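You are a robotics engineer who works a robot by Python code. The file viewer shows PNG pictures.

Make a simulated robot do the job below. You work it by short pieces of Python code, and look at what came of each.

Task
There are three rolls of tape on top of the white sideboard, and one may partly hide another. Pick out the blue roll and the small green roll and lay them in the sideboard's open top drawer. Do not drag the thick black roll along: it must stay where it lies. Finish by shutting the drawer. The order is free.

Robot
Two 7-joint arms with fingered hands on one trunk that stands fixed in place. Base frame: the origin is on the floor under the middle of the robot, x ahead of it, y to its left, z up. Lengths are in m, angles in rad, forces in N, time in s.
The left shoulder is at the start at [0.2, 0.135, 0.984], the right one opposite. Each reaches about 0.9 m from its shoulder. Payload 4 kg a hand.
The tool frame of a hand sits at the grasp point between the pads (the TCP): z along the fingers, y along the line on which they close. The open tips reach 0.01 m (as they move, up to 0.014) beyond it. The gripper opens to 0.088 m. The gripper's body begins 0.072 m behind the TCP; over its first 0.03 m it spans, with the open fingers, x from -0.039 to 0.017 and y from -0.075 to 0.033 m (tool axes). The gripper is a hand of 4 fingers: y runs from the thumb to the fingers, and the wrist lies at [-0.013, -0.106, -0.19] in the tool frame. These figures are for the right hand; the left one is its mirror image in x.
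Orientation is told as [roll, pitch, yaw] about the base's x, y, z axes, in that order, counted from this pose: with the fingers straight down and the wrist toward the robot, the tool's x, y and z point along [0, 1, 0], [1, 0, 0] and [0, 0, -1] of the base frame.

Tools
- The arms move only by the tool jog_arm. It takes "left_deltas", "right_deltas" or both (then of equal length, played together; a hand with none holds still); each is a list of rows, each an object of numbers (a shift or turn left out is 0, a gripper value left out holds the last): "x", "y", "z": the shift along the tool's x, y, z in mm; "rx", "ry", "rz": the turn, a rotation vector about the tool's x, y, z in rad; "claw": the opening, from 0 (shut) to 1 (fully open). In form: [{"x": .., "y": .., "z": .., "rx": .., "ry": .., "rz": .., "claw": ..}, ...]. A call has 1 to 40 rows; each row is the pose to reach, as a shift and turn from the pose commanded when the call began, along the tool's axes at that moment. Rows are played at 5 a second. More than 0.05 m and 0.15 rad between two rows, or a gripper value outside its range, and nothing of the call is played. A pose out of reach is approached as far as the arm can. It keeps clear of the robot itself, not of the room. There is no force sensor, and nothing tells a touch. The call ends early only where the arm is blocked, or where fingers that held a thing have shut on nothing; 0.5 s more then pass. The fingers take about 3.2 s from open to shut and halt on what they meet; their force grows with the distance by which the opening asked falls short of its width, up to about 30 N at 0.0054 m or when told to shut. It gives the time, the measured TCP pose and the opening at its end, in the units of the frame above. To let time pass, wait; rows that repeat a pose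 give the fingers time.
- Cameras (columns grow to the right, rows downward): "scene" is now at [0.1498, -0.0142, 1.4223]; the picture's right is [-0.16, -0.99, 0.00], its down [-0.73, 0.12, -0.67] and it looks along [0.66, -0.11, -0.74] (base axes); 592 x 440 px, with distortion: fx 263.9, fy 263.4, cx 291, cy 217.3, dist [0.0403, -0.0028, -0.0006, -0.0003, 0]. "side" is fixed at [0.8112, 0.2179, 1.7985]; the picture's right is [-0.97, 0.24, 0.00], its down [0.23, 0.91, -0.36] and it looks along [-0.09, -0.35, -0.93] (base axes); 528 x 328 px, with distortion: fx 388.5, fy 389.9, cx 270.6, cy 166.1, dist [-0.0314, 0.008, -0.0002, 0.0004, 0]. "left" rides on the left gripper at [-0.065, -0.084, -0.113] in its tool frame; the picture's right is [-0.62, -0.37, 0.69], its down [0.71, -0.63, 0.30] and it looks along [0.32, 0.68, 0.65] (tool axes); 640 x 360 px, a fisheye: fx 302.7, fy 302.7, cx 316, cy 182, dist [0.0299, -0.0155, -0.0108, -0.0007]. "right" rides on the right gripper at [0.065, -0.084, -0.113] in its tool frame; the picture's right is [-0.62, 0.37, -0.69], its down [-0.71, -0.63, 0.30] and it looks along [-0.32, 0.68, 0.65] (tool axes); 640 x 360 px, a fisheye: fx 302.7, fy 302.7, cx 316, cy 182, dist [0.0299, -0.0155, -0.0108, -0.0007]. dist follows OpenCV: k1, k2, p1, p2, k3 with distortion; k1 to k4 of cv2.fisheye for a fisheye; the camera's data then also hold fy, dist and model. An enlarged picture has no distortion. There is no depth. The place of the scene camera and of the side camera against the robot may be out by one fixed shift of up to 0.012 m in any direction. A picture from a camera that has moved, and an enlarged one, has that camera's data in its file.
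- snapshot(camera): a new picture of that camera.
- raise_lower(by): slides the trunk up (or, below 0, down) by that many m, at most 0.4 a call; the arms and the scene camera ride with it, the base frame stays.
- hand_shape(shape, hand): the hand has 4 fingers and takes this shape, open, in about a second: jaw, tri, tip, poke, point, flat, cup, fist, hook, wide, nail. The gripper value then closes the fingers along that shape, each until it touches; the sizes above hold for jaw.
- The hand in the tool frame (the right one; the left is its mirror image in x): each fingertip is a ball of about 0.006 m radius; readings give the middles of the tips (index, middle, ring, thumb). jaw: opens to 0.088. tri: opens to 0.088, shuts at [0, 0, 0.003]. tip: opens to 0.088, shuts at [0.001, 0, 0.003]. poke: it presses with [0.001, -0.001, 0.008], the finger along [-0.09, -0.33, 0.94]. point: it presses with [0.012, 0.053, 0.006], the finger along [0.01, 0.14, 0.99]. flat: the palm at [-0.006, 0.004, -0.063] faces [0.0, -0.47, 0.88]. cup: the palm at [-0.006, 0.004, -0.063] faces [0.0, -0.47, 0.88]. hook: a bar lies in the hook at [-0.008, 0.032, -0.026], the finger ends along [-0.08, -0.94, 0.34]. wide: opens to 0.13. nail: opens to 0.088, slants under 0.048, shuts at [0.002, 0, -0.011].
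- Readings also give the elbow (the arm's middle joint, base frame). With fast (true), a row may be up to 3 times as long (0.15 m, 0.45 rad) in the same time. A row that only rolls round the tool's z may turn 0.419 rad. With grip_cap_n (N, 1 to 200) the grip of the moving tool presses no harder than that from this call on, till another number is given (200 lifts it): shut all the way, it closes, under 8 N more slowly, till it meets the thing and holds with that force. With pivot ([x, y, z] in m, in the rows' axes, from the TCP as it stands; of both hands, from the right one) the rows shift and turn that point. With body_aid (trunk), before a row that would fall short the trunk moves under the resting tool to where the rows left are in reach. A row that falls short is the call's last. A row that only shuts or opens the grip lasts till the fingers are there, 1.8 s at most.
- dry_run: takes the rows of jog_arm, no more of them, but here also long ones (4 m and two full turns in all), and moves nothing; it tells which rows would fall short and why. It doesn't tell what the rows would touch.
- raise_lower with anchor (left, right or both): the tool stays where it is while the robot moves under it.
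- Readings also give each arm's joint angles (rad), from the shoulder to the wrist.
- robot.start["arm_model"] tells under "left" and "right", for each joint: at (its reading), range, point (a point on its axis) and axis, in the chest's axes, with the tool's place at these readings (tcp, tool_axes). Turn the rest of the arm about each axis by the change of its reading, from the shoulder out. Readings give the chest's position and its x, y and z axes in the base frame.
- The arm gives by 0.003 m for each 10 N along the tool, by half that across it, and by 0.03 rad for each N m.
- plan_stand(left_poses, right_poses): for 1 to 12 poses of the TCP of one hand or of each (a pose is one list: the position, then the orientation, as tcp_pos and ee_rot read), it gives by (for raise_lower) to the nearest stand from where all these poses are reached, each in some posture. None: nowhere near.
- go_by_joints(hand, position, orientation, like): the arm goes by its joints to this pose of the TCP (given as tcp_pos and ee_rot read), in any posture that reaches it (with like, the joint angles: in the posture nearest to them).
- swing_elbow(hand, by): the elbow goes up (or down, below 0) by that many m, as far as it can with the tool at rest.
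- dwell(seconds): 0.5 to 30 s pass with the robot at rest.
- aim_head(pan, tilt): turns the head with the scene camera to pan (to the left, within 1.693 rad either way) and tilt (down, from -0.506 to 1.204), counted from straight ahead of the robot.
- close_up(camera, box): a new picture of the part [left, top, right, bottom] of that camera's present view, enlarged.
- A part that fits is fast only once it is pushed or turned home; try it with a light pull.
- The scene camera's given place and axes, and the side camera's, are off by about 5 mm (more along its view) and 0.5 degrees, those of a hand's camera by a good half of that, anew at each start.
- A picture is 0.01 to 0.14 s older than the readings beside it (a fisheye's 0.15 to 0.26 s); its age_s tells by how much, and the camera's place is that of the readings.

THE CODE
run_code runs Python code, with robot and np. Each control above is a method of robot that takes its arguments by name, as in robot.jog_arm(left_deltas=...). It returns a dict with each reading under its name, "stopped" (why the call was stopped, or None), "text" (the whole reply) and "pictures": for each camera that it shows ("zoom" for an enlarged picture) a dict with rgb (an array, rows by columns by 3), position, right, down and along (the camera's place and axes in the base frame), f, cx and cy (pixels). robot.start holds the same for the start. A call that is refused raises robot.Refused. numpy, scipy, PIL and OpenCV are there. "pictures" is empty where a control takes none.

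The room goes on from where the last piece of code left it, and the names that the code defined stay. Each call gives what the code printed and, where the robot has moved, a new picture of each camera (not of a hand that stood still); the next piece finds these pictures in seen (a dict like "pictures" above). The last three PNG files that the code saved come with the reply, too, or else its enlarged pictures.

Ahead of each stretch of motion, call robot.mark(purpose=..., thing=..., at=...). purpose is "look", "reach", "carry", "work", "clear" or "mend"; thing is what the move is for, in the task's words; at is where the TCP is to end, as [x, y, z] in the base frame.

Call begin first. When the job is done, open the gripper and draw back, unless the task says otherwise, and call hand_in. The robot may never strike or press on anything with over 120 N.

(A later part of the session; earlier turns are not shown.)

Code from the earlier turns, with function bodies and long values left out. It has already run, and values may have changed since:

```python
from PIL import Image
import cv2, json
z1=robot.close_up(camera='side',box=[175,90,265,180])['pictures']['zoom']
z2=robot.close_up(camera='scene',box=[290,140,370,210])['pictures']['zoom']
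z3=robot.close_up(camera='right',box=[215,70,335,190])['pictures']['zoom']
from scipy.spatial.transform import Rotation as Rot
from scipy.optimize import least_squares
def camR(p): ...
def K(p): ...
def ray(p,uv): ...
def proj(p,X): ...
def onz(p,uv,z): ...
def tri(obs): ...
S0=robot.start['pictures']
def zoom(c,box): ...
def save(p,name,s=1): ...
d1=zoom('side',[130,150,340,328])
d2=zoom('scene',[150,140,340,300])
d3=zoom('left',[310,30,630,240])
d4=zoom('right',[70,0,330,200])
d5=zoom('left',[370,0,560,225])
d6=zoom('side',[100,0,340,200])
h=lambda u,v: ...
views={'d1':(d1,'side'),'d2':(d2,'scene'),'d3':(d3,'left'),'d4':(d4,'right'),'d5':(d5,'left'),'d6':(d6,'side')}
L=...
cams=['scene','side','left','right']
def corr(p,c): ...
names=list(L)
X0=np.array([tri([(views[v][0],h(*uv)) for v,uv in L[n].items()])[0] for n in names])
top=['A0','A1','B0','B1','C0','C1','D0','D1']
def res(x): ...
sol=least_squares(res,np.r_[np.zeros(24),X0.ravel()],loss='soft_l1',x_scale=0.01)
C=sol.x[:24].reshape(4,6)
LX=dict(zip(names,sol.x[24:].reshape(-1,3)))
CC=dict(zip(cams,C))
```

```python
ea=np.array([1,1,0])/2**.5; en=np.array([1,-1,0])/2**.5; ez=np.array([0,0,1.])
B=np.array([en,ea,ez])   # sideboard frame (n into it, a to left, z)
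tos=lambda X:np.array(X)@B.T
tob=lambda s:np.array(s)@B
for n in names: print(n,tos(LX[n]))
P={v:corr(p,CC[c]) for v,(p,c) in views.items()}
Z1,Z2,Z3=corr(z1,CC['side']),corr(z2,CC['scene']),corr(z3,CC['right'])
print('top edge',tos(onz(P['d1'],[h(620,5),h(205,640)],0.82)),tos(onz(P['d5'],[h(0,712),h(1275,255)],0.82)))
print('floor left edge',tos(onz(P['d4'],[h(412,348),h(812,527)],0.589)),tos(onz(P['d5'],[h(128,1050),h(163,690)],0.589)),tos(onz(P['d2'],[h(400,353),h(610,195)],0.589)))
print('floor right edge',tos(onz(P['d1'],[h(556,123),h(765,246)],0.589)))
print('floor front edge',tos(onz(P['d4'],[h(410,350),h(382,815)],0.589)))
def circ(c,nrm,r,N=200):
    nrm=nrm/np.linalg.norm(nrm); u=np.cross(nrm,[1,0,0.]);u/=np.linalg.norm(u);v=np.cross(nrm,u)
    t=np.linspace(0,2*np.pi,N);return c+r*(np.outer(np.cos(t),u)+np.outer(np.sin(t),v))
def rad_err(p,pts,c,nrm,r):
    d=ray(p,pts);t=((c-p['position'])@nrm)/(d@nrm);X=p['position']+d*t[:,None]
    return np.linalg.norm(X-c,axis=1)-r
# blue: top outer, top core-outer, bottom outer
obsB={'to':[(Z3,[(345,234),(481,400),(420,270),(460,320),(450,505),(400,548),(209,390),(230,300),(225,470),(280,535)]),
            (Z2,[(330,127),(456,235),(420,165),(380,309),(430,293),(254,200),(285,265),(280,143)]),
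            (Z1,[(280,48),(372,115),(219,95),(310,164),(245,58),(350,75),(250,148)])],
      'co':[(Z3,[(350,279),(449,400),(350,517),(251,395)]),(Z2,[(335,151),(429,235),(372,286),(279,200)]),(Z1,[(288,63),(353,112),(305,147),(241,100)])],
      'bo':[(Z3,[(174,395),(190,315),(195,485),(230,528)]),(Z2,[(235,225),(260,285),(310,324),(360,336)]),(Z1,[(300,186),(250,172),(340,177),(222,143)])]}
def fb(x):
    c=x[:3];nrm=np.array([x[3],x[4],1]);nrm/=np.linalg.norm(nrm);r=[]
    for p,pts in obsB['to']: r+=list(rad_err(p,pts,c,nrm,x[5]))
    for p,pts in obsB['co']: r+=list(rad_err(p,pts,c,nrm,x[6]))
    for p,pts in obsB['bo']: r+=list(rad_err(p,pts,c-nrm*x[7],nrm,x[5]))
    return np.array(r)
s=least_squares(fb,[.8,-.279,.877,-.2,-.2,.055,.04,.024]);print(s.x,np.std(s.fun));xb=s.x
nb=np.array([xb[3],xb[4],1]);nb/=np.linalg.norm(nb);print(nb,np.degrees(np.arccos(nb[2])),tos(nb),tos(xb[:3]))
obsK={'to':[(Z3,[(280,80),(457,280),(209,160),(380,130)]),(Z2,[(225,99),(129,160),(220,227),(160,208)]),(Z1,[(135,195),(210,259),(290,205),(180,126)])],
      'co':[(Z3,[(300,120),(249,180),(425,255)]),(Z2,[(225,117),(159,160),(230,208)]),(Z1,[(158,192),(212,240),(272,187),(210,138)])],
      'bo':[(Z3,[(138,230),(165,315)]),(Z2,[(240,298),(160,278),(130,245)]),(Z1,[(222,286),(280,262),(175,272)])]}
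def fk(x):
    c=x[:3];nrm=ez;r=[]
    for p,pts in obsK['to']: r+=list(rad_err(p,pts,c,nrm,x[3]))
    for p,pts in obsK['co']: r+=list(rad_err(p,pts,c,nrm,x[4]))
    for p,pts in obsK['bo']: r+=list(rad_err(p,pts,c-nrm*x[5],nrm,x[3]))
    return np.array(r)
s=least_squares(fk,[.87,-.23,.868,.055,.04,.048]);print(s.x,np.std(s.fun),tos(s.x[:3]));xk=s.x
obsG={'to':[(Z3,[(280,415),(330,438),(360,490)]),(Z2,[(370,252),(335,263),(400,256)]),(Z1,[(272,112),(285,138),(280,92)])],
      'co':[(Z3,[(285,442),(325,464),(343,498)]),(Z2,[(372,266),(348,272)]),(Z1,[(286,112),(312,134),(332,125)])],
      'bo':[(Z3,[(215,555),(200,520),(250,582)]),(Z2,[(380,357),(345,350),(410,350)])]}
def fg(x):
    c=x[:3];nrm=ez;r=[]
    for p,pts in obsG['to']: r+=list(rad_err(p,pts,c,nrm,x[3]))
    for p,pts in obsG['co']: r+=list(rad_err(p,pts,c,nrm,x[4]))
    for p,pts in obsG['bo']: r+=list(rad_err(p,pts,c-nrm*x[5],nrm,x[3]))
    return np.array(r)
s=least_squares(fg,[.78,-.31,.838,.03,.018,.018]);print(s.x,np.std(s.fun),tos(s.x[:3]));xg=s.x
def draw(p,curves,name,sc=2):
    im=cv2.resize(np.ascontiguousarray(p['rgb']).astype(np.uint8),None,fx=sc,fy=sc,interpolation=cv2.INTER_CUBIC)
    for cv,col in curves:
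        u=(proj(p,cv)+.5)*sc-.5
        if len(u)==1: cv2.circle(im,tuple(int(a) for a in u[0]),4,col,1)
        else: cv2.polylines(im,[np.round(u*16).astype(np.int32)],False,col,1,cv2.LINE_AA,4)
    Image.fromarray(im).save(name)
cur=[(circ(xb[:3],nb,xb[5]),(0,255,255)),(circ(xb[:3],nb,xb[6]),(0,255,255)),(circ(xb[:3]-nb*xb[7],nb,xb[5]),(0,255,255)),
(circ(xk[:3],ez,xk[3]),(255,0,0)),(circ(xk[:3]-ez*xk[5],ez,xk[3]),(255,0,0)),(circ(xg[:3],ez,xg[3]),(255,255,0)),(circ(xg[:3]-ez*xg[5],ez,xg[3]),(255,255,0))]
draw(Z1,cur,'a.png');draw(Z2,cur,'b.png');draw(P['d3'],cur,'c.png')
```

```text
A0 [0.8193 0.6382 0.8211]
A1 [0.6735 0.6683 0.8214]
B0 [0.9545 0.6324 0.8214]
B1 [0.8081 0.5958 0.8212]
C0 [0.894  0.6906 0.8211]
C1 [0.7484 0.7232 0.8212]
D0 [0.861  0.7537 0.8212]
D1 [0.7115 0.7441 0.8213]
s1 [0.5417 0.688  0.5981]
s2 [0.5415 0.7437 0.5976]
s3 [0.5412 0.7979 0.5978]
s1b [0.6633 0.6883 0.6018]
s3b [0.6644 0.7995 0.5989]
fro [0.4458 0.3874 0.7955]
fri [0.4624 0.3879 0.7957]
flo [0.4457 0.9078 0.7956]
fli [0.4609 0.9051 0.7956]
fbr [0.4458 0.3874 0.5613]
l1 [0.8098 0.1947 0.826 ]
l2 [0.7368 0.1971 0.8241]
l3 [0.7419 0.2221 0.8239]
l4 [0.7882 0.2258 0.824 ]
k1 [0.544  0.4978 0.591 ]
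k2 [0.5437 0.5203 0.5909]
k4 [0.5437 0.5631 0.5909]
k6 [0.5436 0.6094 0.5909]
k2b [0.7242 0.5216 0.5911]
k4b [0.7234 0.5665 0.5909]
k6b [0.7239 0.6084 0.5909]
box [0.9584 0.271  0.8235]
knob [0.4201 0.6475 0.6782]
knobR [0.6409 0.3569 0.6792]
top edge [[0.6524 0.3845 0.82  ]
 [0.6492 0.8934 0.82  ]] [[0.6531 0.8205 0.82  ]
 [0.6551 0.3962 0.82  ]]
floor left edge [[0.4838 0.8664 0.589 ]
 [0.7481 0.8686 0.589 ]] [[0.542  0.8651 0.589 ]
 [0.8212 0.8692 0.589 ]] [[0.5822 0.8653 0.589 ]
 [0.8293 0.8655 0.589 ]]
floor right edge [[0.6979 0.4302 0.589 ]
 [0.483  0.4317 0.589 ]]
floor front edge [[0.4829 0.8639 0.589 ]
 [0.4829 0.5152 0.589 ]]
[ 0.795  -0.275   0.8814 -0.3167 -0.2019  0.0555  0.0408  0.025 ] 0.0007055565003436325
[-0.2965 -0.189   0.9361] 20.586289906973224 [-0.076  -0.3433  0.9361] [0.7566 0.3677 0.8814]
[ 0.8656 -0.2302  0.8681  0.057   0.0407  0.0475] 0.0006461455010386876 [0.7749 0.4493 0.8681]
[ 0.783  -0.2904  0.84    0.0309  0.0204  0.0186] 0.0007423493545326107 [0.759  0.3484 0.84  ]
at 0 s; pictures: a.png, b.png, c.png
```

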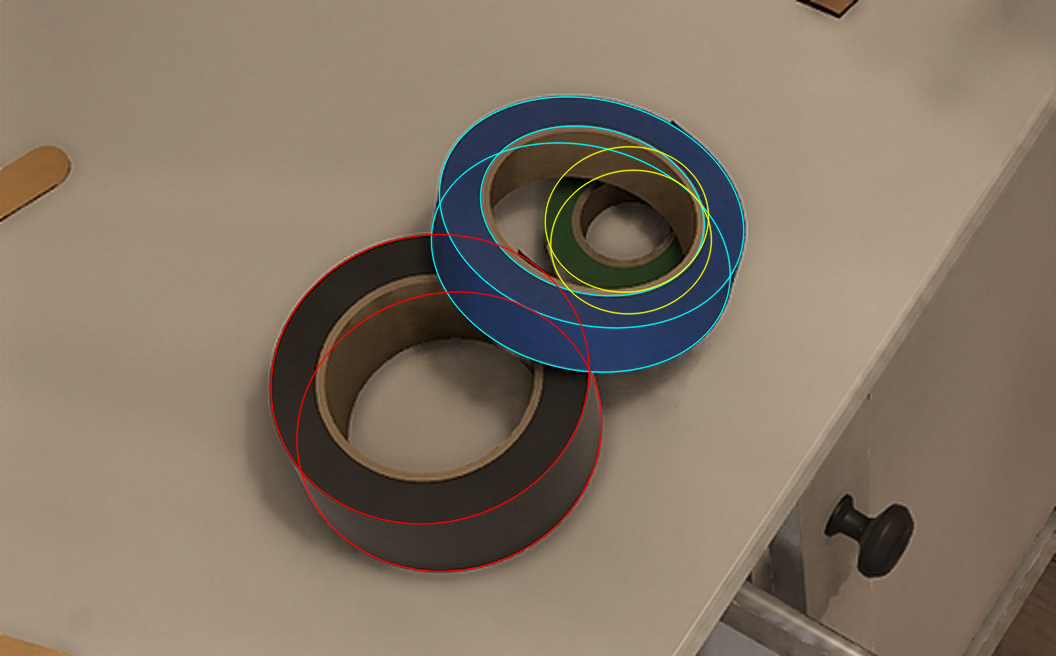

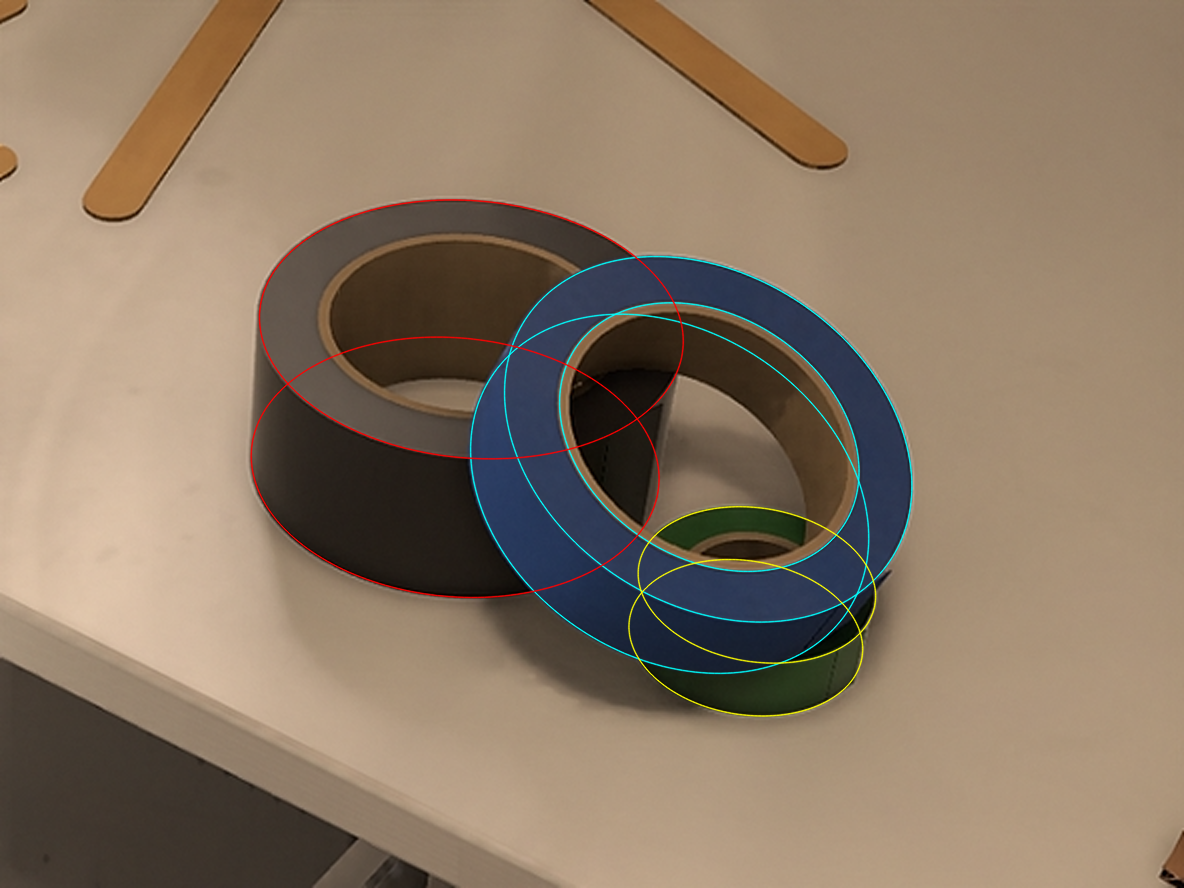

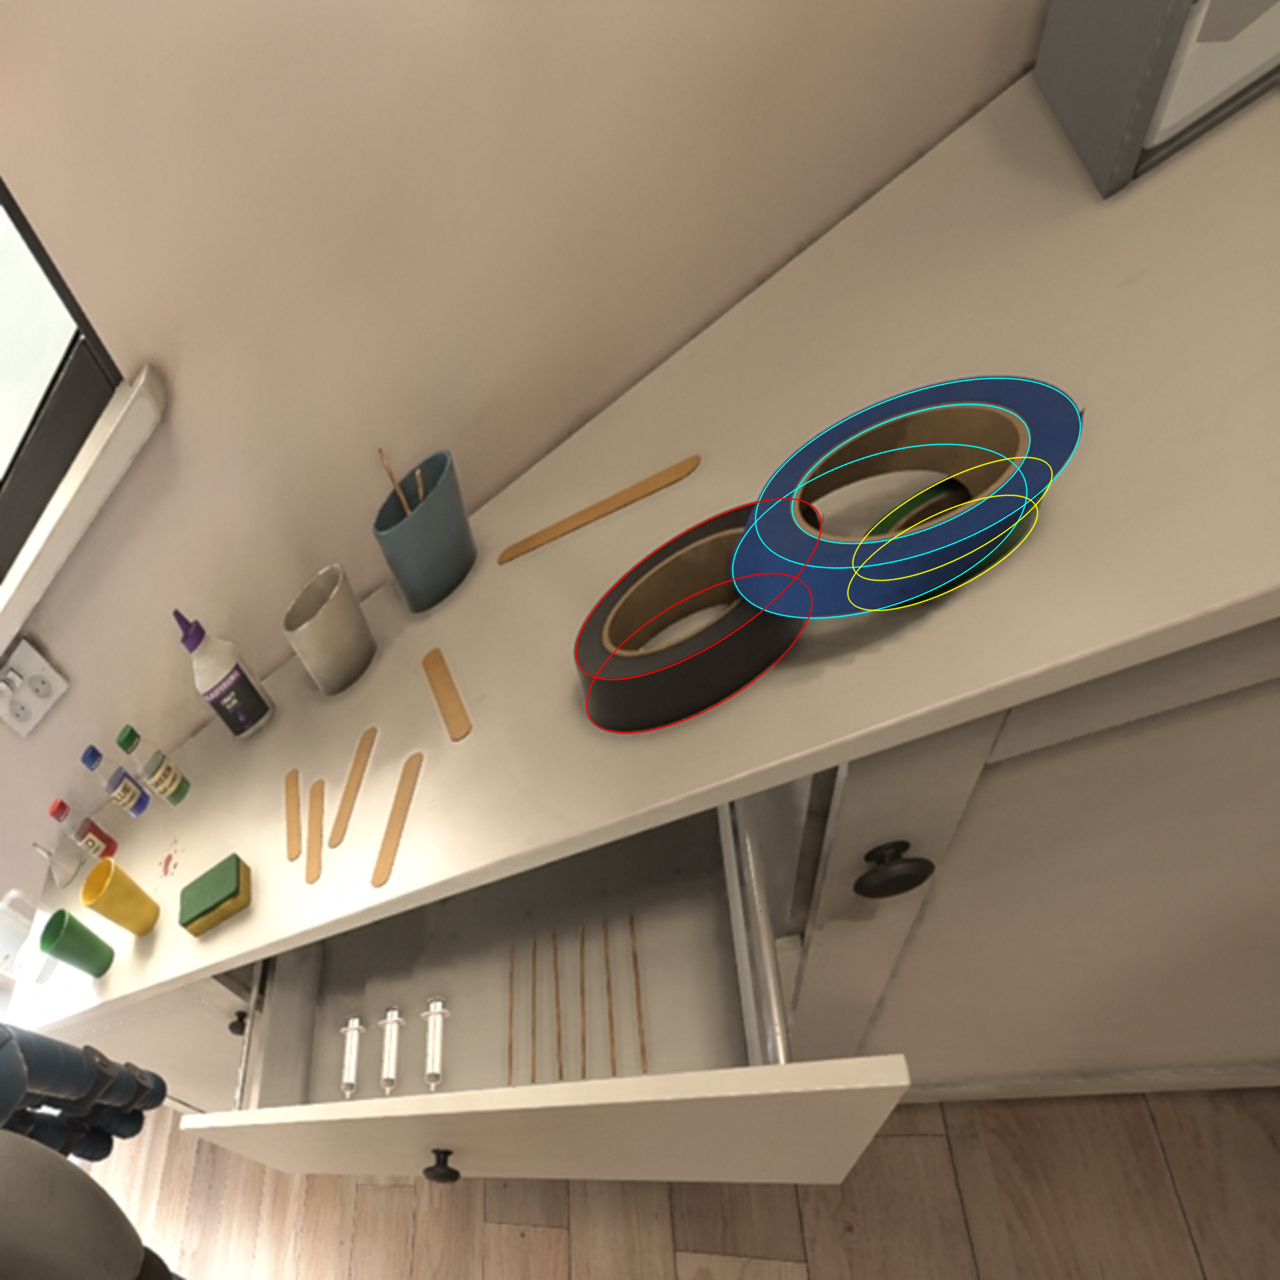

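```python
w1=corr(zoom('side',[325,160,528,310]),CC['side']); w2=corr(zoom('scene',[40,40,190,190]),CC['scene']); w3=corr(zoom('scene',[370,20,560,200]),CC['scene'])
R0=np.array([[0,1,0],[1,0,0],[0,0,-1.]]).T
def Rof(rpy): return Rot.from_euler('xyz',rpy).as_matrix()@R0
def rpyof(R): return Rot.from_matrix(R@R0.T).as_euler('xyz')
AM=robot.start['arm_model']
def fk(hand,q,chest=np.array([0.2005,0.0012,0.9841])):
    m=AM[hand];R=np.eye(3);t=np.zeros(3);pts=[];axs=[]
    for i in range(7):
        p=np.array(m['point'][i]);a=np.array(m['axis'][i]);a=a/np.linalg.norm(a)
        pts.append(R@p+t+chest);axs.append(R@a)
        Ri=Rot.from_rotvec(a*(q[i]-m['at'][i])).as_matrix()
        t=t+R@(p-Ri@p);R=R@Ri
    return R@np.array(m['tcp'])+t+chest,R@np.array(m['tool_axes']).T,np.array(pts),np.array(axs)
cur=[]
for hand in('left','right'):
    T,R,pts,axs=fk(hand,robot.start[hand+'_joint angles']);print(T,pts)
    cur+=[(np.array([pts[3],pts[4],pts[5],pts[6],pts[6]+(pts[6]-pts[5])]),(0,255,0)),(np.array([pts[5]-axs[5]*.05,pts[5]+axs[5]*.05]),(255,0,0)),(circ(pts[5]+axs[5]*.05,axs[5],.045),(255,0,0)),(circ(pts[5]-axs[5]*.05,axs[5],.045),(255,0,0)),(circ(pts[6],axs[6],.035),(255,255,0)),(np.array([S0[hand]['position']]),(0,255,255))]
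    Rt=Rof(robot.start[hand+'_ee_rot'])
    for f in robot.start[hand+'_fingertips']: cur.append((np.array([robot.start[hand+'_tcp_pos']+Rt@f]),(255,0,255)))
draw(w1,cur,'a.png');draw(w2,cur,'b.png');draw(w3,cur,'c.png')
```

```text
[0.6195 0.1835 1.1215] [[0.1996 0.1362 0.8346]
 [0.1995 0.1362 0.9846]
 [0.1883 0.1349 1.0921]
 [0.1985 0.1383 1.3469]
 [0.3048 0.1579 1.3599]
 [0.513  0.1959 1.3109]
 [0.5553 0.196  1.2551]]
[ 0.5049 -0.2629  1.1284] [[ 0.1996 -0.1338  0.8346]
 [ 0.1995 -0.1338  0.9846]
 [ 0.1689 -0.1192  1.0873]
 [ 0.127  -0.1043  1.3383]
 [ 0.2172 -0.1623  1.3566]
 [ 0.3987 -0.2754  1.318 ]
 [ 0.4409 -0.2755  1.2621]]
at 0 s; pictures: a.png, b.png, c.png
```

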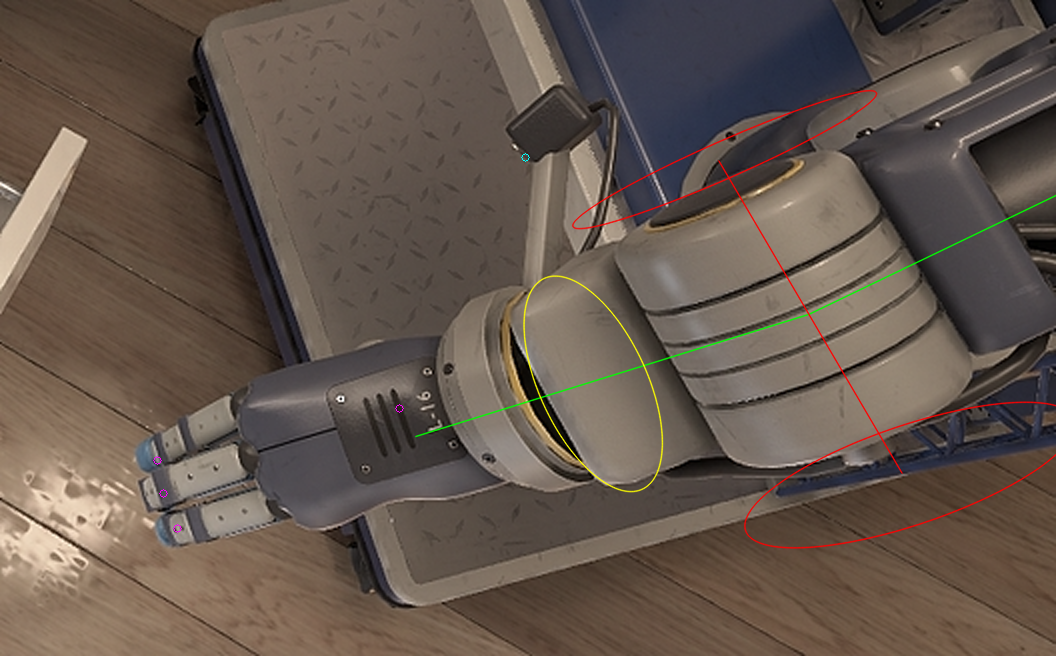

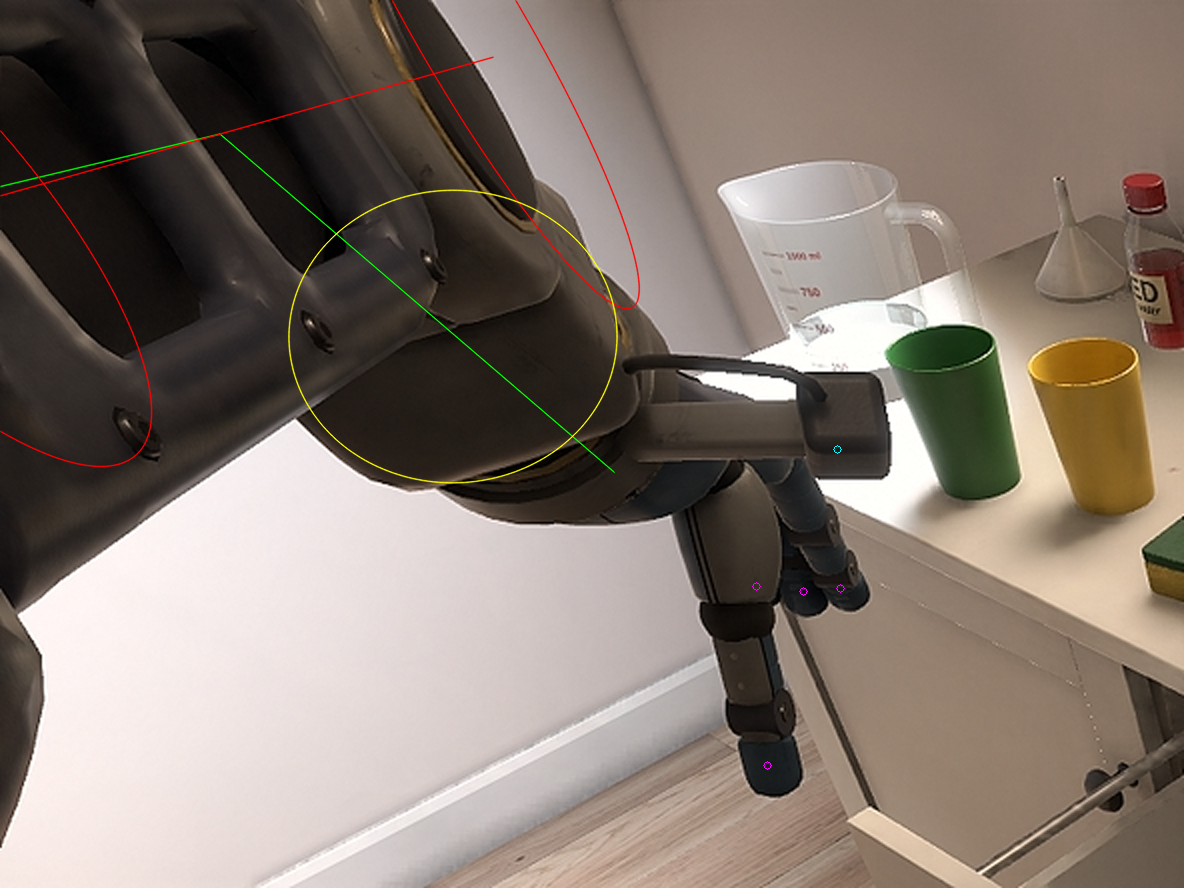

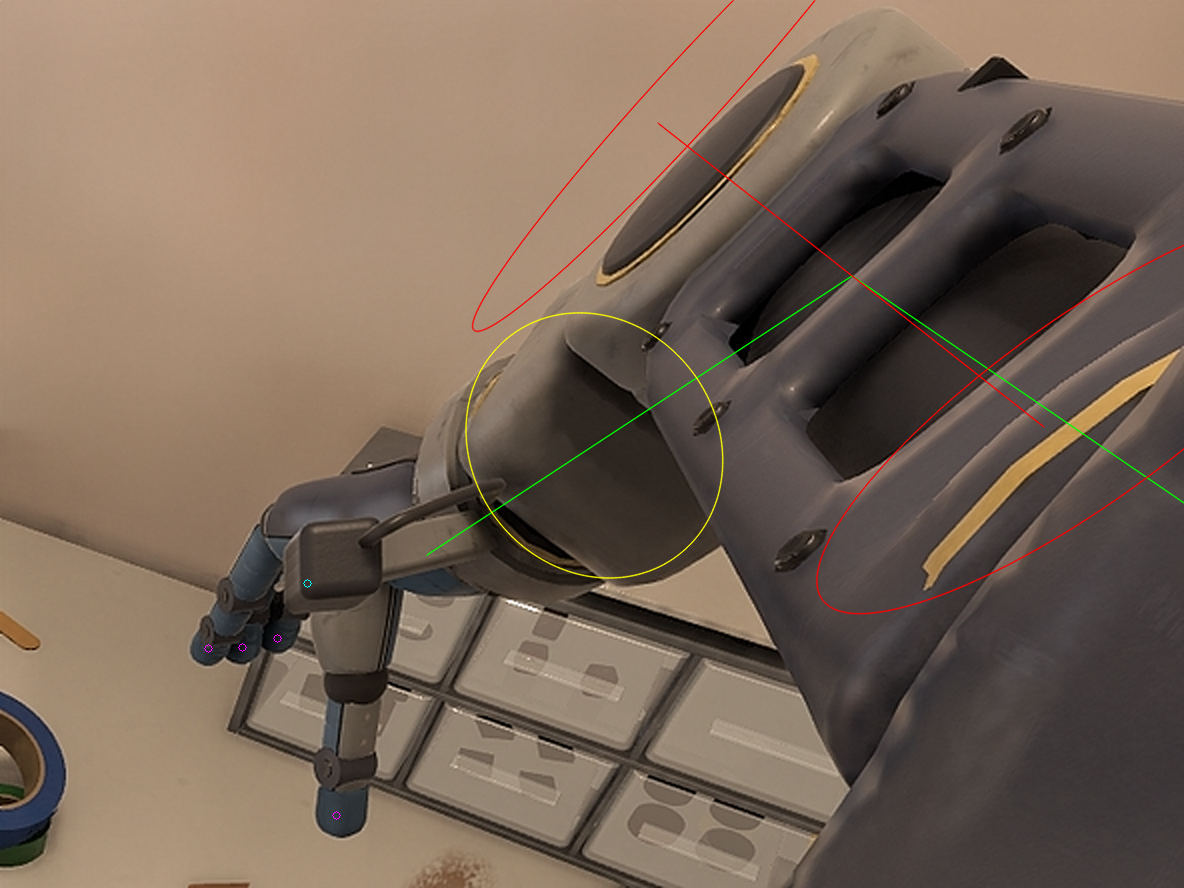

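```python
def onplane(p,uv,nrm,val):
    d=ray(p,uv); t=(val-p['position']@nrm)/(d@nrm); return p['position']+d*t[:,None]
print('left wall top',tos(onplane(P['d4'],[h(418,183),h(805,390)],ea,0.866)))
print('rail L',tos(onplane(P['d4'],[h(408,112)],ea,0.873)))
print('rail R',tos(onplane(P['d4'],[h(362,830),h(848,915)],ea,0.423)),tos(onplane(P['d1'],[h(800,203),h(583,82)],ea,0.423)))
X,e=tri([(P['d2'],h(958,603)),(P['d5'],h(1217,713))]);print('lower drawer corner',tos(X),e)
print('lower drawer corner by a',tos(onplane(P['d2'],[h(958,603)],ea,0.3875)),tos(onplane(P['d5'],[h(1217,713)],ea,0.3875)))
boxes={'top':([0.651,-0.2,0.798],[1.15,1.5,0.82]),'front':([0.4458,0.387,0.56],[0.464,0.908,0.796]),'infront':([0.464,0.42,0.58],[0.483,0.88,0.735]),
'sideR':([0.464,0.41,0.58],[0.9,0.431,0.775]),'sideL':([0.464,0.866,0.58],[0.9,0.885,0.775])}
def bd(X,b):
    lo,hi=np.array(b[0]),np.array(b[1]);d=np.maximum(lo-X,X-hi);return np.linalg.norm(np.maximum(d,0))+min(d.max(),0)
ax7=np.array([0,0.6026,0.798]);W=np.array([-0.013,-0.106,-0.19]);cam=np.array([0.065,-0.084,-0.113]);cal=np.array([-.32,.68,.65])
sph={'wrist':(W,0.056),'w2':(W+ax7*0.05,0.042),'w3':(W+ax7*0.09,0.037),'palm':(np.array([-.01,-.01,-.08]),0.035),'kn':(np.array([-.01,.015,-.06]),0.032),'cam':(cam-cal*0.012,0.02),'cable':(cam-cal*0.03,0.006)}
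def clear(p,R):
    o={}
    pts={k:(p+R@c,r) for k,(c,r) in sph.items()}
    w=p+R@W;sh=np.array([0.2,-0.135,0.984]);d=np.linalg.norm(w-sh);u=(w-sh)/d;up=ez-u*u[2];up/=np.linalg.norm(up)
    l1,l2=0.3623,0.3217;x=(d*d+l1*l1-l2*l2)/2/d;el=sh+u*x+up*np.sqrt(max(l1*l1-x*x,0))
    for t in(.2,.4,.6): pts['fa%.1f'%t]=(w+(el-w)*t,0.052)
    for k,(c,r) in pts.items():
        for n,b in boxes.items(): o[k,n]=bd(tos(c),b)-r
    return sorted([(round(float(v),3),k) for k,v in o.items()])
def Ryaw(yaw,ry=0,rx=0): return Rof([0,0,np.radians(yaw)])@Rot.from_euler('YX',np.radians([ry,rx])).as_matrix()
print('blue')
for yaw in(30,45,55,65):
  for n in(0.56,0.57,0.58):
    R=Ryaw(yaw);p=tob([n,0.565,0.592+0.016])+R[:,1]*0.0468
    print(yaw,n,clear(p,R)[:3],min(clear(p+ez*dz,R)[0] for dz in np.arange(0,.25,.01)))
print('green')
for yaw in(45,55,65,75):
  for ry in(0,8,15):
    R=Ryaw(yaw,ry);p=tob([0.524,0.642,0.589+0.015])
    print(yaw,ry,tos(R[:,2]),clear(p,R)[:3],min(clear(p-R[:,2]*dz,R)[0] for dz in np.arange(0,.25,.01)))
```

```text
left wall top [[0.4742 0.866  0.7042]
 [0.6944 0.866  0.708 ]]
rail L [[0.4662 0.873  0.7361]]
rail R [[0.4665 0.423  0.7411]
 [0.6802 0.423  0.7408]] [[0.4684 0.423  0.7304]
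 [0.6663 0.423  0.7234]]
lower drawer corner [0.6648 0.3878 0.5549] [0.0008, 0.0008]
lower drawer corner by a [[0.6652 0.3875 0.5557]] [[0.6663 0.3875 0.5506]]
blue
30 0.56 [(-0.021, ('cam', 'infront')), (-0.002, ('cam', 'front')), (-0.001, ('cable', 'infront'))] (-0.021, ('cam', 'infront'))
30 0.57 [(-0.011, ('cam', 'infront')), (-0.0, ('cable', 'infront')), (0.008, ('cam', 'front'))] (-0.011, ('cam', 'infront'))
30 0.58 [(-0.001, ('cam', 'infront')), (0.005, ('cable', 'infront')), (0.018, ('cam', 'front'))] (-0.001, ('cam', 'infront'))
45 0.56 [(-0.012, ('cam', 'infront')), (0.0, ('cable', 'infront')), (0.007, ('cam', 'front'))] (-0.012, ('cam', 'infront'))
45 0.57 [(-0.002, ('cam', 'infront')), (0.008, ('cable', 'infront')), (0.012, ('wrist', 'top'))] (-0.002, ('cam', 'infront'))
45 0.58 [(0.002, ('wrist', 'top')), (0.008, ('cam', 'infront')), (0.017, ('cable', 'infront'))] (0.002, ('wrist', 'top'))
55 0.56 [(-0.003, ('cam', 'infront')), (0.009, ('cable', 'infront')), (0.012, ('wrist', 'top'))] (-0.003, ('cam', 'infront'))
55 0.57 [(0.002, ('wrist', 'top')), (0.007, ('cam', 'infront')), (0.018, ('cable', 'infront'))] (0.002, ('wrist', 'top'))
55 0.58 [(-0.008, ('wrist', 'top')), (0.017, ('cam', 'infront')), (0.024, ('w2', 'top'))] (-0.008, ('wrist', 'top'))
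65 0.56 [(0.003, ('wrist', 'top')), (0.008, ('cam', 'infront')), (0.021, ('cable', 'infront'))] (0.003, ('wrist', 'top'))
65 0.57 [(-0.007, ('wrist', 'top')), (0.018, ('cam', 'infront')), (0.028, ('fa0.2', 'top'))] (-0.007, ('wrist', 'top'))
65 0.58 [(-0.017, ('wrist', 'top')), (0.02, ('fa0.2', 'top')), (0.021, ('w2', 'top'))] (-0.017, ('wrist', 'top'))
green
45 0 [ 0.  0. -1.] [(-0.029, ('cam', 'front')), (-0.011, ('cam', 'infront')), (-0.01, ('cable', 'front'))] (-0.029, ('cam', 'front'))
45 8 [-0.1392 -0.     -0.9903] [(-0.022, ('cam', 'infront')), (-0.011, ('cam', 'front')), (-0.001, ('cable', 'front'))] (-0.022, ('cam', 'infront'))
45 15 [-0.2588 -0.     -0.9659] [(-0.013, ('cam', 'infront')), (0.005, ('cam', 'front')), (0.011, ('cable', 'infront'))] (-0.013, ('cam', 'infront'))
55 0 [ 0.  0. -1.] [(-0.028, ('cam', 'infront')), (-0.012, ('cam', 'front')), (-0.005, ('cable', 'infront'))] (-0.028, ('cam', 'infront'))
55 8 [-0.1371 -0.0242 -0.9903] [(-0.014, ('cam', 'infront')), (0.005, ('cam', 'front')), (0.006, ('cable', 'infront'))] (-0.014, ('cam', 'infront'))
55 15 [-0.2549 -0.0449 -0.9659] [(-0.006, ('wrist', 'top')), (0.003, ('cam', 'infront')), (0.021, ('cable', 'infront'))] (-0.019, ('wrist', 'top'))
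65 0 [ 0.  0. -1.] [(-0.012, ('cam', 'infront')), (0.001, ('cable', 'infront')), (0.007, ('cam', 'front'))] (-0.012, ('cam', 'infront'))
65 8 [-0.1308 -0.0476 -0.9903] [(-0.002, ('wrist', 'top')), (0.004, ('cam', 'infront')), (0.021, ('cable', 'infront'))] (-0.006, ('wrist', 'top'))
65 15 [-0.2432 -0.0885 -0.9659] [(-0.02, ('wrist', 'top')), (0.014, ('fa0.2', 'top')), (0.02, ('cam', 'infront'))] (-0.033, ('wrist', 'top'))
75 0 [ 0.  0. -1.] [(0.007, ('cam', 'infront')), (0.007, ('wrist', 'top')), (0.01, ('kn', 'infront'))] (0.007, ('cam', 'infront'))
75 8 [-0.1205 -0.0696 -0.9903] [(-0.015, ('wrist', 'top')), (0.017, ('kn', 'infront')), (0.021, ('fa0.2', 'top'))] (-0.02, ('wrist', 'top'))
75 15 [-0.2241 -0.1294 -0.9659] [(-0.031, ('wrist', 'top')), (0.006, ('fa0.2', 'top')), (0.014, ('fa0.6', 'sideR'))] (-0.044, ('wrist', 'top'))
at 0 s; pictures: none, as the robot has not moved
```

```python
boxes['infront']=([0.464,0.42,0.58],[0.477,0.88,0.707]);boxes['sideR']=([0.464,0.41,0.58],[0.9,0.431,0.745]);boxes['sideL']=([0.464,0.866,0.58],[0.9,0.885,0.745])
for yaw in(10,20,30,40):
  for n in(0.57,0.577,0.584):
    R=Ryaw(yaw);p=tob([n,0.55,0.592+0.016])+R[:,1]*0.0468
    print(yaw,n,tos(p),clear(p,R)[:3],min(clear(p+ez*dz,R)[0] for dz in np.arange(0,.25,.01)))
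for yaw in(65,70,75):
  for n in (0.518,0.524):
    R=Ryaw(yaw);p=tob([n,0.649,0.589+0.015]);print(yaw,n,clear(p,R)[:4])
from scipy.interpolate import PchipInterpolator
last=robot.start
CMD={hd:[np.array(robot.start[hd+'_tcp_pos'],float),Rof([0,0,0]),1.0] for hd in('left','right')}
def path(hand,wps):
    """wps: (n_rows, pos, R, claw); smooth, eased path from the commanded pose"""
    p0,Rc,c0=CMD[hand];ts=[0];V=[np.r_[np.zeros(6),c0]]
    for n,p,R,c in wps:
        ts.append(ts[-1]+n);V.append(np.r_[B@(np.array(p)-p0),Rot.from_matrix(R@Rc.T).as_rotvec(),V[-1][6] if c is None else c])
    f=PchipInterpolator([-1]+ts+[ts[-1]+1],np.array([V[0]]+V+[V[-1]]))
    return [(p0+B.T@v[:3],Rot.from_rotvec(v[3:6]).as_matrix()@Rc,float(np.clip(v[6],0,1))) for v in f(np.arange(1,ts[-1]+1))]
def rows(hand,pl):
    p0,Rc,c0=CMD[hand];o=[]
    for p,R,c in pl:
        d=Rc.T@(p-p0)*1000;r=Rot.from_matrix(Rc.T@R).as_rotvec()
        o.append(dict(zip(['x','y','z','rx','ry','rz','claw'],[float(a) for a in np.r_[d,r,c]])))
    return o
def steps(hand,pl):
    q=[CMD[hand]]+pl
    return max(np.linalg.norm(a[0]-b[0]) for a,b in zip(q,q[1:])),max(Rot.from_matrix(a[1].T@b[1]).magnitude() for a,b in zip(q,q[1:]))
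def play(right=None,left=None,**kw):
    global last
    a={}
    if right: a['right_deltas']=rows('right',right)
    if left: a['left_deltas']=rows('left',left)
    r=robot.jog_arm(**a,**kw);last=r
    for hd,pl in(('right',right),('left',left)):
        if pl:
            CMD[hd]=list(pl[-1])
            print(hd,'err mm',(np.array(r[hd+'_tcp_pos'])-pl[-1][0])*1000,'rot',Rot.from_matrix(Rof(r[hd+'_ee_rot'])@pl[-1][1].T).as_rotvec())
    print('stopped',r['stopped']);print(r['text']);return r
psi=np.radians(-42);zt=-nb;yt=np.array([np.cos(psi),np.sin(psi),0]);yt[2]=-(yt@nb)/nb[2];yt/=np.linalg.norm(yt);xt=np.cross(yt,zt)
Rg=np.array([xt,yt,zt]).T
pg=xb[:3]+yt*0.0465+zt*0.009+xt*0.003
print(pg,rpyof(Rg))
pre=pg-zt*0.05
pl=path('right',[(11,pg-zt*0.10,Rg,0.5),(4,pre,Rg,0.5)])
print(steps('right',pl));print(robot.dry_run(right_deltas=rows('right',pl))['text'])
Rb=Ryaw(28);pb=tob([0.577,0.55,0.608])+Rb[:,1]*0.0468
Rgr=Ryaw(70);pgr=tob([0.522,0.649,0.604])
test=[(pre,Rg,.5),(pg,Rg,.5),(pg+ez*.08,Rg,.5),(pb+ez*.33,Rb,.5),(pb,Rb,.5),(pb+ez*.33,Rb,.5),(xg[:3]+ez*.08,Ryaw(-45),.5),(xg[:3],Ryaw(-45),.5),(xg[:3]+ez*.08,Ryaw(-45),.5),(pgr+ez*.3,Rgr,.5),(pgr,Rgr,.5)]
print(robot.dry_run(right_deltas=rows('right',test))['text'])
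```

```text
10 0.57 [0.5968 0.5883 0.608 ] [(0.004, ('cam', 'front')), (0.004, ('cam', 'infront')), (0.006, ('cable', 'front'))] (0.004, ('cam', 'front'))
10 0.577 [0.6038 0.5883 0.608 ] [(0.008, ('cam', 'infront')), (0.011, ('cam', 'front')), (0.013, ('cable', 'front'))] (-0.002, ('kn', 'top'))
10 0.584 [0.6108 0.5883 0.608 ] [(0.013, ('cam', 'infront')), (0.018, ('cam', 'front')), (0.02, ('cable', 'front'))] (-0.009, ('kn', 'top'))
20 0.57 [0.5898 0.5924 0.608 ] [(0.004, ('cam', 'front')), (0.005, ('cam', 'infront')), (0.008, ('cable', 'front'))] (0.004, ('cam', 'front'))
20 0.577 [0.5968 0.5924 0.608 ] [(0.009, ('cam', 'infront')), (0.011, ('cam', 'front')), (0.015, ('cable', 'front'))] (0.007, ('kn', 'top'))
20 0.584 [0.6038 0.5924 0.608 ] [(0.014, ('cam', 'infront')), (0.018, ('cam', 'front')), (0.022, ('cable', 'front'))] (-0.0, ('kn', 'top'))
30 0.57 [0.5821 0.5952 0.608 ] [(0.006, ('cam', 'infront')), (0.008, ('cam', 'front')), (0.013, ('cable', 'front'))] (0.006, ('cam', 'infront'))
30 0.577 [0.5891 0.5952 0.608 ] [(0.011, ('cam', 'infront')), (0.015, ('cam', 'front')), (0.02, ('cable', 'front'))] (0.011, ('cam', 'infront'))
30 0.584 [0.5961 0.5952 0.608 ] [(0.014, ('wrist', 'top')), (0.016, ('cam', 'infront')), (0.022, ('cam', 'front'))] (0.009, ('kn', 'top'))
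40 0.57 [0.5741 0.5966 0.608 ] [(0.01, ('cam', 'infront')), (0.013, ('cam', 'front')), (0.017, ('wrist', 'top'))] (0.01, ('cam', 'infront'))
40 0.577 [0.5811 0.5966 0.608 ] [(0.01, ('wrist', 'top')), (0.015, ('cam', 'infront')), (0.02, ('cam', 'front'))] (0.01, ('wrist', 'top'))
40 0.584 [0.5881 0.5966 0.608 ] [(0.003, ('wrist', 'top')), (0.021, ('cam', 'infront')), (0.023, ('wrist', 'sideR'))] (0.003, ('wrist', 'top'))
65 0.518 [(-0.001, ('cam', 'infront')), (0.001, ('cam', 'front')), (0.013, ('kn', 'infront')), (0.014, ('cable', 'front'))]
65 0.524 [(0.003, ('cam', 'infront')), (0.007, ('cam', 'front')), (0.019, ('kn', 'infront')), (0.02, ('cable', 'front'))]
70 0.518 [(0.005, ('cam', 'infront')), (0.011, ('cam', 'front')), (0.012, ('kn', 'infront')), (0.019, ('palm', 'infront'))]
70 0.524 [(0.01, ('cam', 'infront')), (0.015, ('wrist', 'top')), (0.017, ('cam', 'front')), (0.018, ('kn', 'infront'))]
75 0.518 [(0.01, ('kn', 'infront')), (0.013, ('cam', 'infront')), (0.013, ('wrist', 'top')), (0.02, ('cam', 'front'))]
75 0.524 [(0.007, ('wrist', 'top')), (0.016, ('kn', 'infront')), (0.018, ('cam', 'infront')), (0.026, ('cam', 'front'))]
[ 0.8339 -0.3021  0.8786] [ 0.3457 -0.0999 -0.733 ]
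(np.float64(0.04389067002459454), 0.10841367507324427)
every row is in reach
right fingertips at the last pose, as now bent (base frame): [[0.858, -0.341, 0.93], [0.85, -0.351, 0.925], [0.841, -0.362, 0.923], [0.781, -0.278, 0.92]]
every row is in reach
right fingertips at the last pose, as now bent (base frame): [[0.839, 0.137, 0.602], [0.852, 0.133, 0.601], [0.865, 0.129, 0.604], [0.81, 0.042, 0.603]]
at 0 s; pictures: scene, side
```

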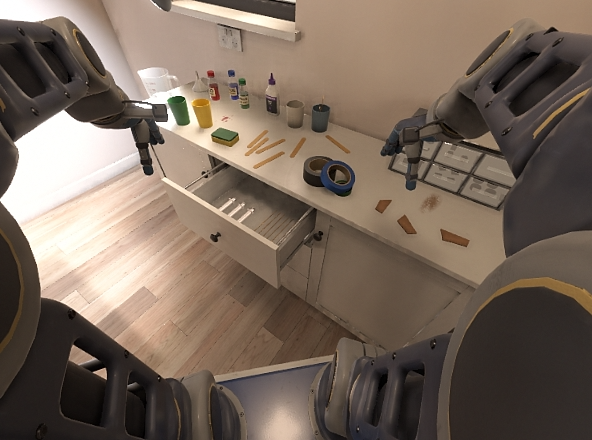

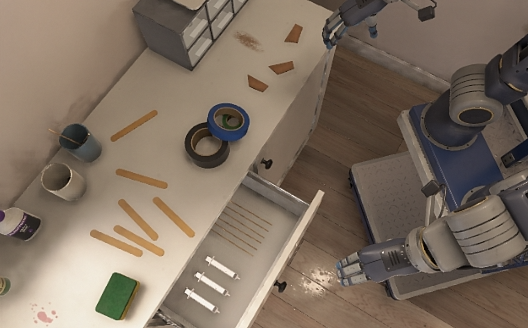

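```python
Rs=Rof(robot.start['right_ee_rot'])
HC={'right':np.r_[Rs.T@CC['right'][:3],Rs.T@CC['right'][3:]],'left':np.r_[Rs.T@CC['left'][:3],Rs.T@CC['left'][3:]]}
def fix(p,c):
    if c in HC:
        R=Rof(last[c+'_ee_rot']);return corr(p,np.r_[R@HC[c][:3],R@HC[c][3:]])
    return corr(p,CC[c])
def tips(hd='right'): return np.array(last[hd+'_tcp_pos'])+np.array(last[hd+'_fingertips'])@Rof(last[hd+'_ee_rot']).T
robot.mark(purpose='reach',thing='blue roll',at=[float(a) for a in pg])
r=play(right=pl)
rollcur=[(circ(xb[:3],nb,xb[5]),(0,255,255)),(circ(xb[:3],nb,xb[6]),(0,255,255)),(circ(xk[:3],ez,xk[3]),(255,0,0)),(circ(xk[:3],ez,xk[4]),(255,0,0)),(circ(xg[:3],ez,xg[3]),(255,255,0))]
tc=[(t[None],(255,0,255)) for t in tips()]
draw(fix(robot.snapshot(camera='right')['pictures']['right'],'right'),rollcur+tc,'a.png')
draw(fix(zoom('side',[165,60,285,180]),'side'),rollcur+tc,'b.png')
draw(fix(zoom('scene',[290,120,390,210]),'scene'),rollcur+tc,'c.png')
```

```text
right err mm [-0.9766 -1.6714  0.5873] rot [ 0.0017 -0.0016  0.0013]
stopped None
clock: 4.2
left_tcp_pos: [0.622, 0.181, 1.1192]
left_ee_rot: [-0.001, 0.001, 0.0]
left_opening: 0.0873
left_shape: jaw
left_fingertips: [[-0.0042, 0.0489, 0.0024], [0.0082, 0.0502, 0.0034], [0.0224, 0.0498, 0.0], [0.0, -0.0505, 0.001]]
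left_joint angles: [0.124, -0.103, -0.058, 1.902, 0.159, 0.71, -0.269]
left_elbow: [0.1976, 0.1355, 1.3442]
right_tcp_pos: [0.8181, -0.3132, 0.926]
right_ee_rot: [0.348, -0.1, -0.732]
right_opening: 0.0438
right_shape: jaw
right_fingertips: [[0.0052, 0.0283, 0.0028], [-0.0093, 0.0278, 0.0031], [-0.0228, 0.0285, -0.0003], [-0.0002, -0.0287, 0.0025]]
right_joint angles: [0.222, 0.585, -0.124, 1.679, 0.443, 0.073, 0.106]
right_elbow: [0.4228, -0.1897, 1.2626]
right joints allow a turn about the tool's z of: [1.92, -2.443]
trunk travel left (down, up): [-0.439, 0.331]
chest position: [0.2009, 0.001, 0.9841]
chest axes: [[1.0, 0.0, -0.0014], [0.0, 1.0, 0.0001], [0.0014, -0.0001, 1.0]]
head pan, tilt: [-0.159, 0.833]
at 4 s; pictures: scene, right, side, a.png, b.png, c.png
```

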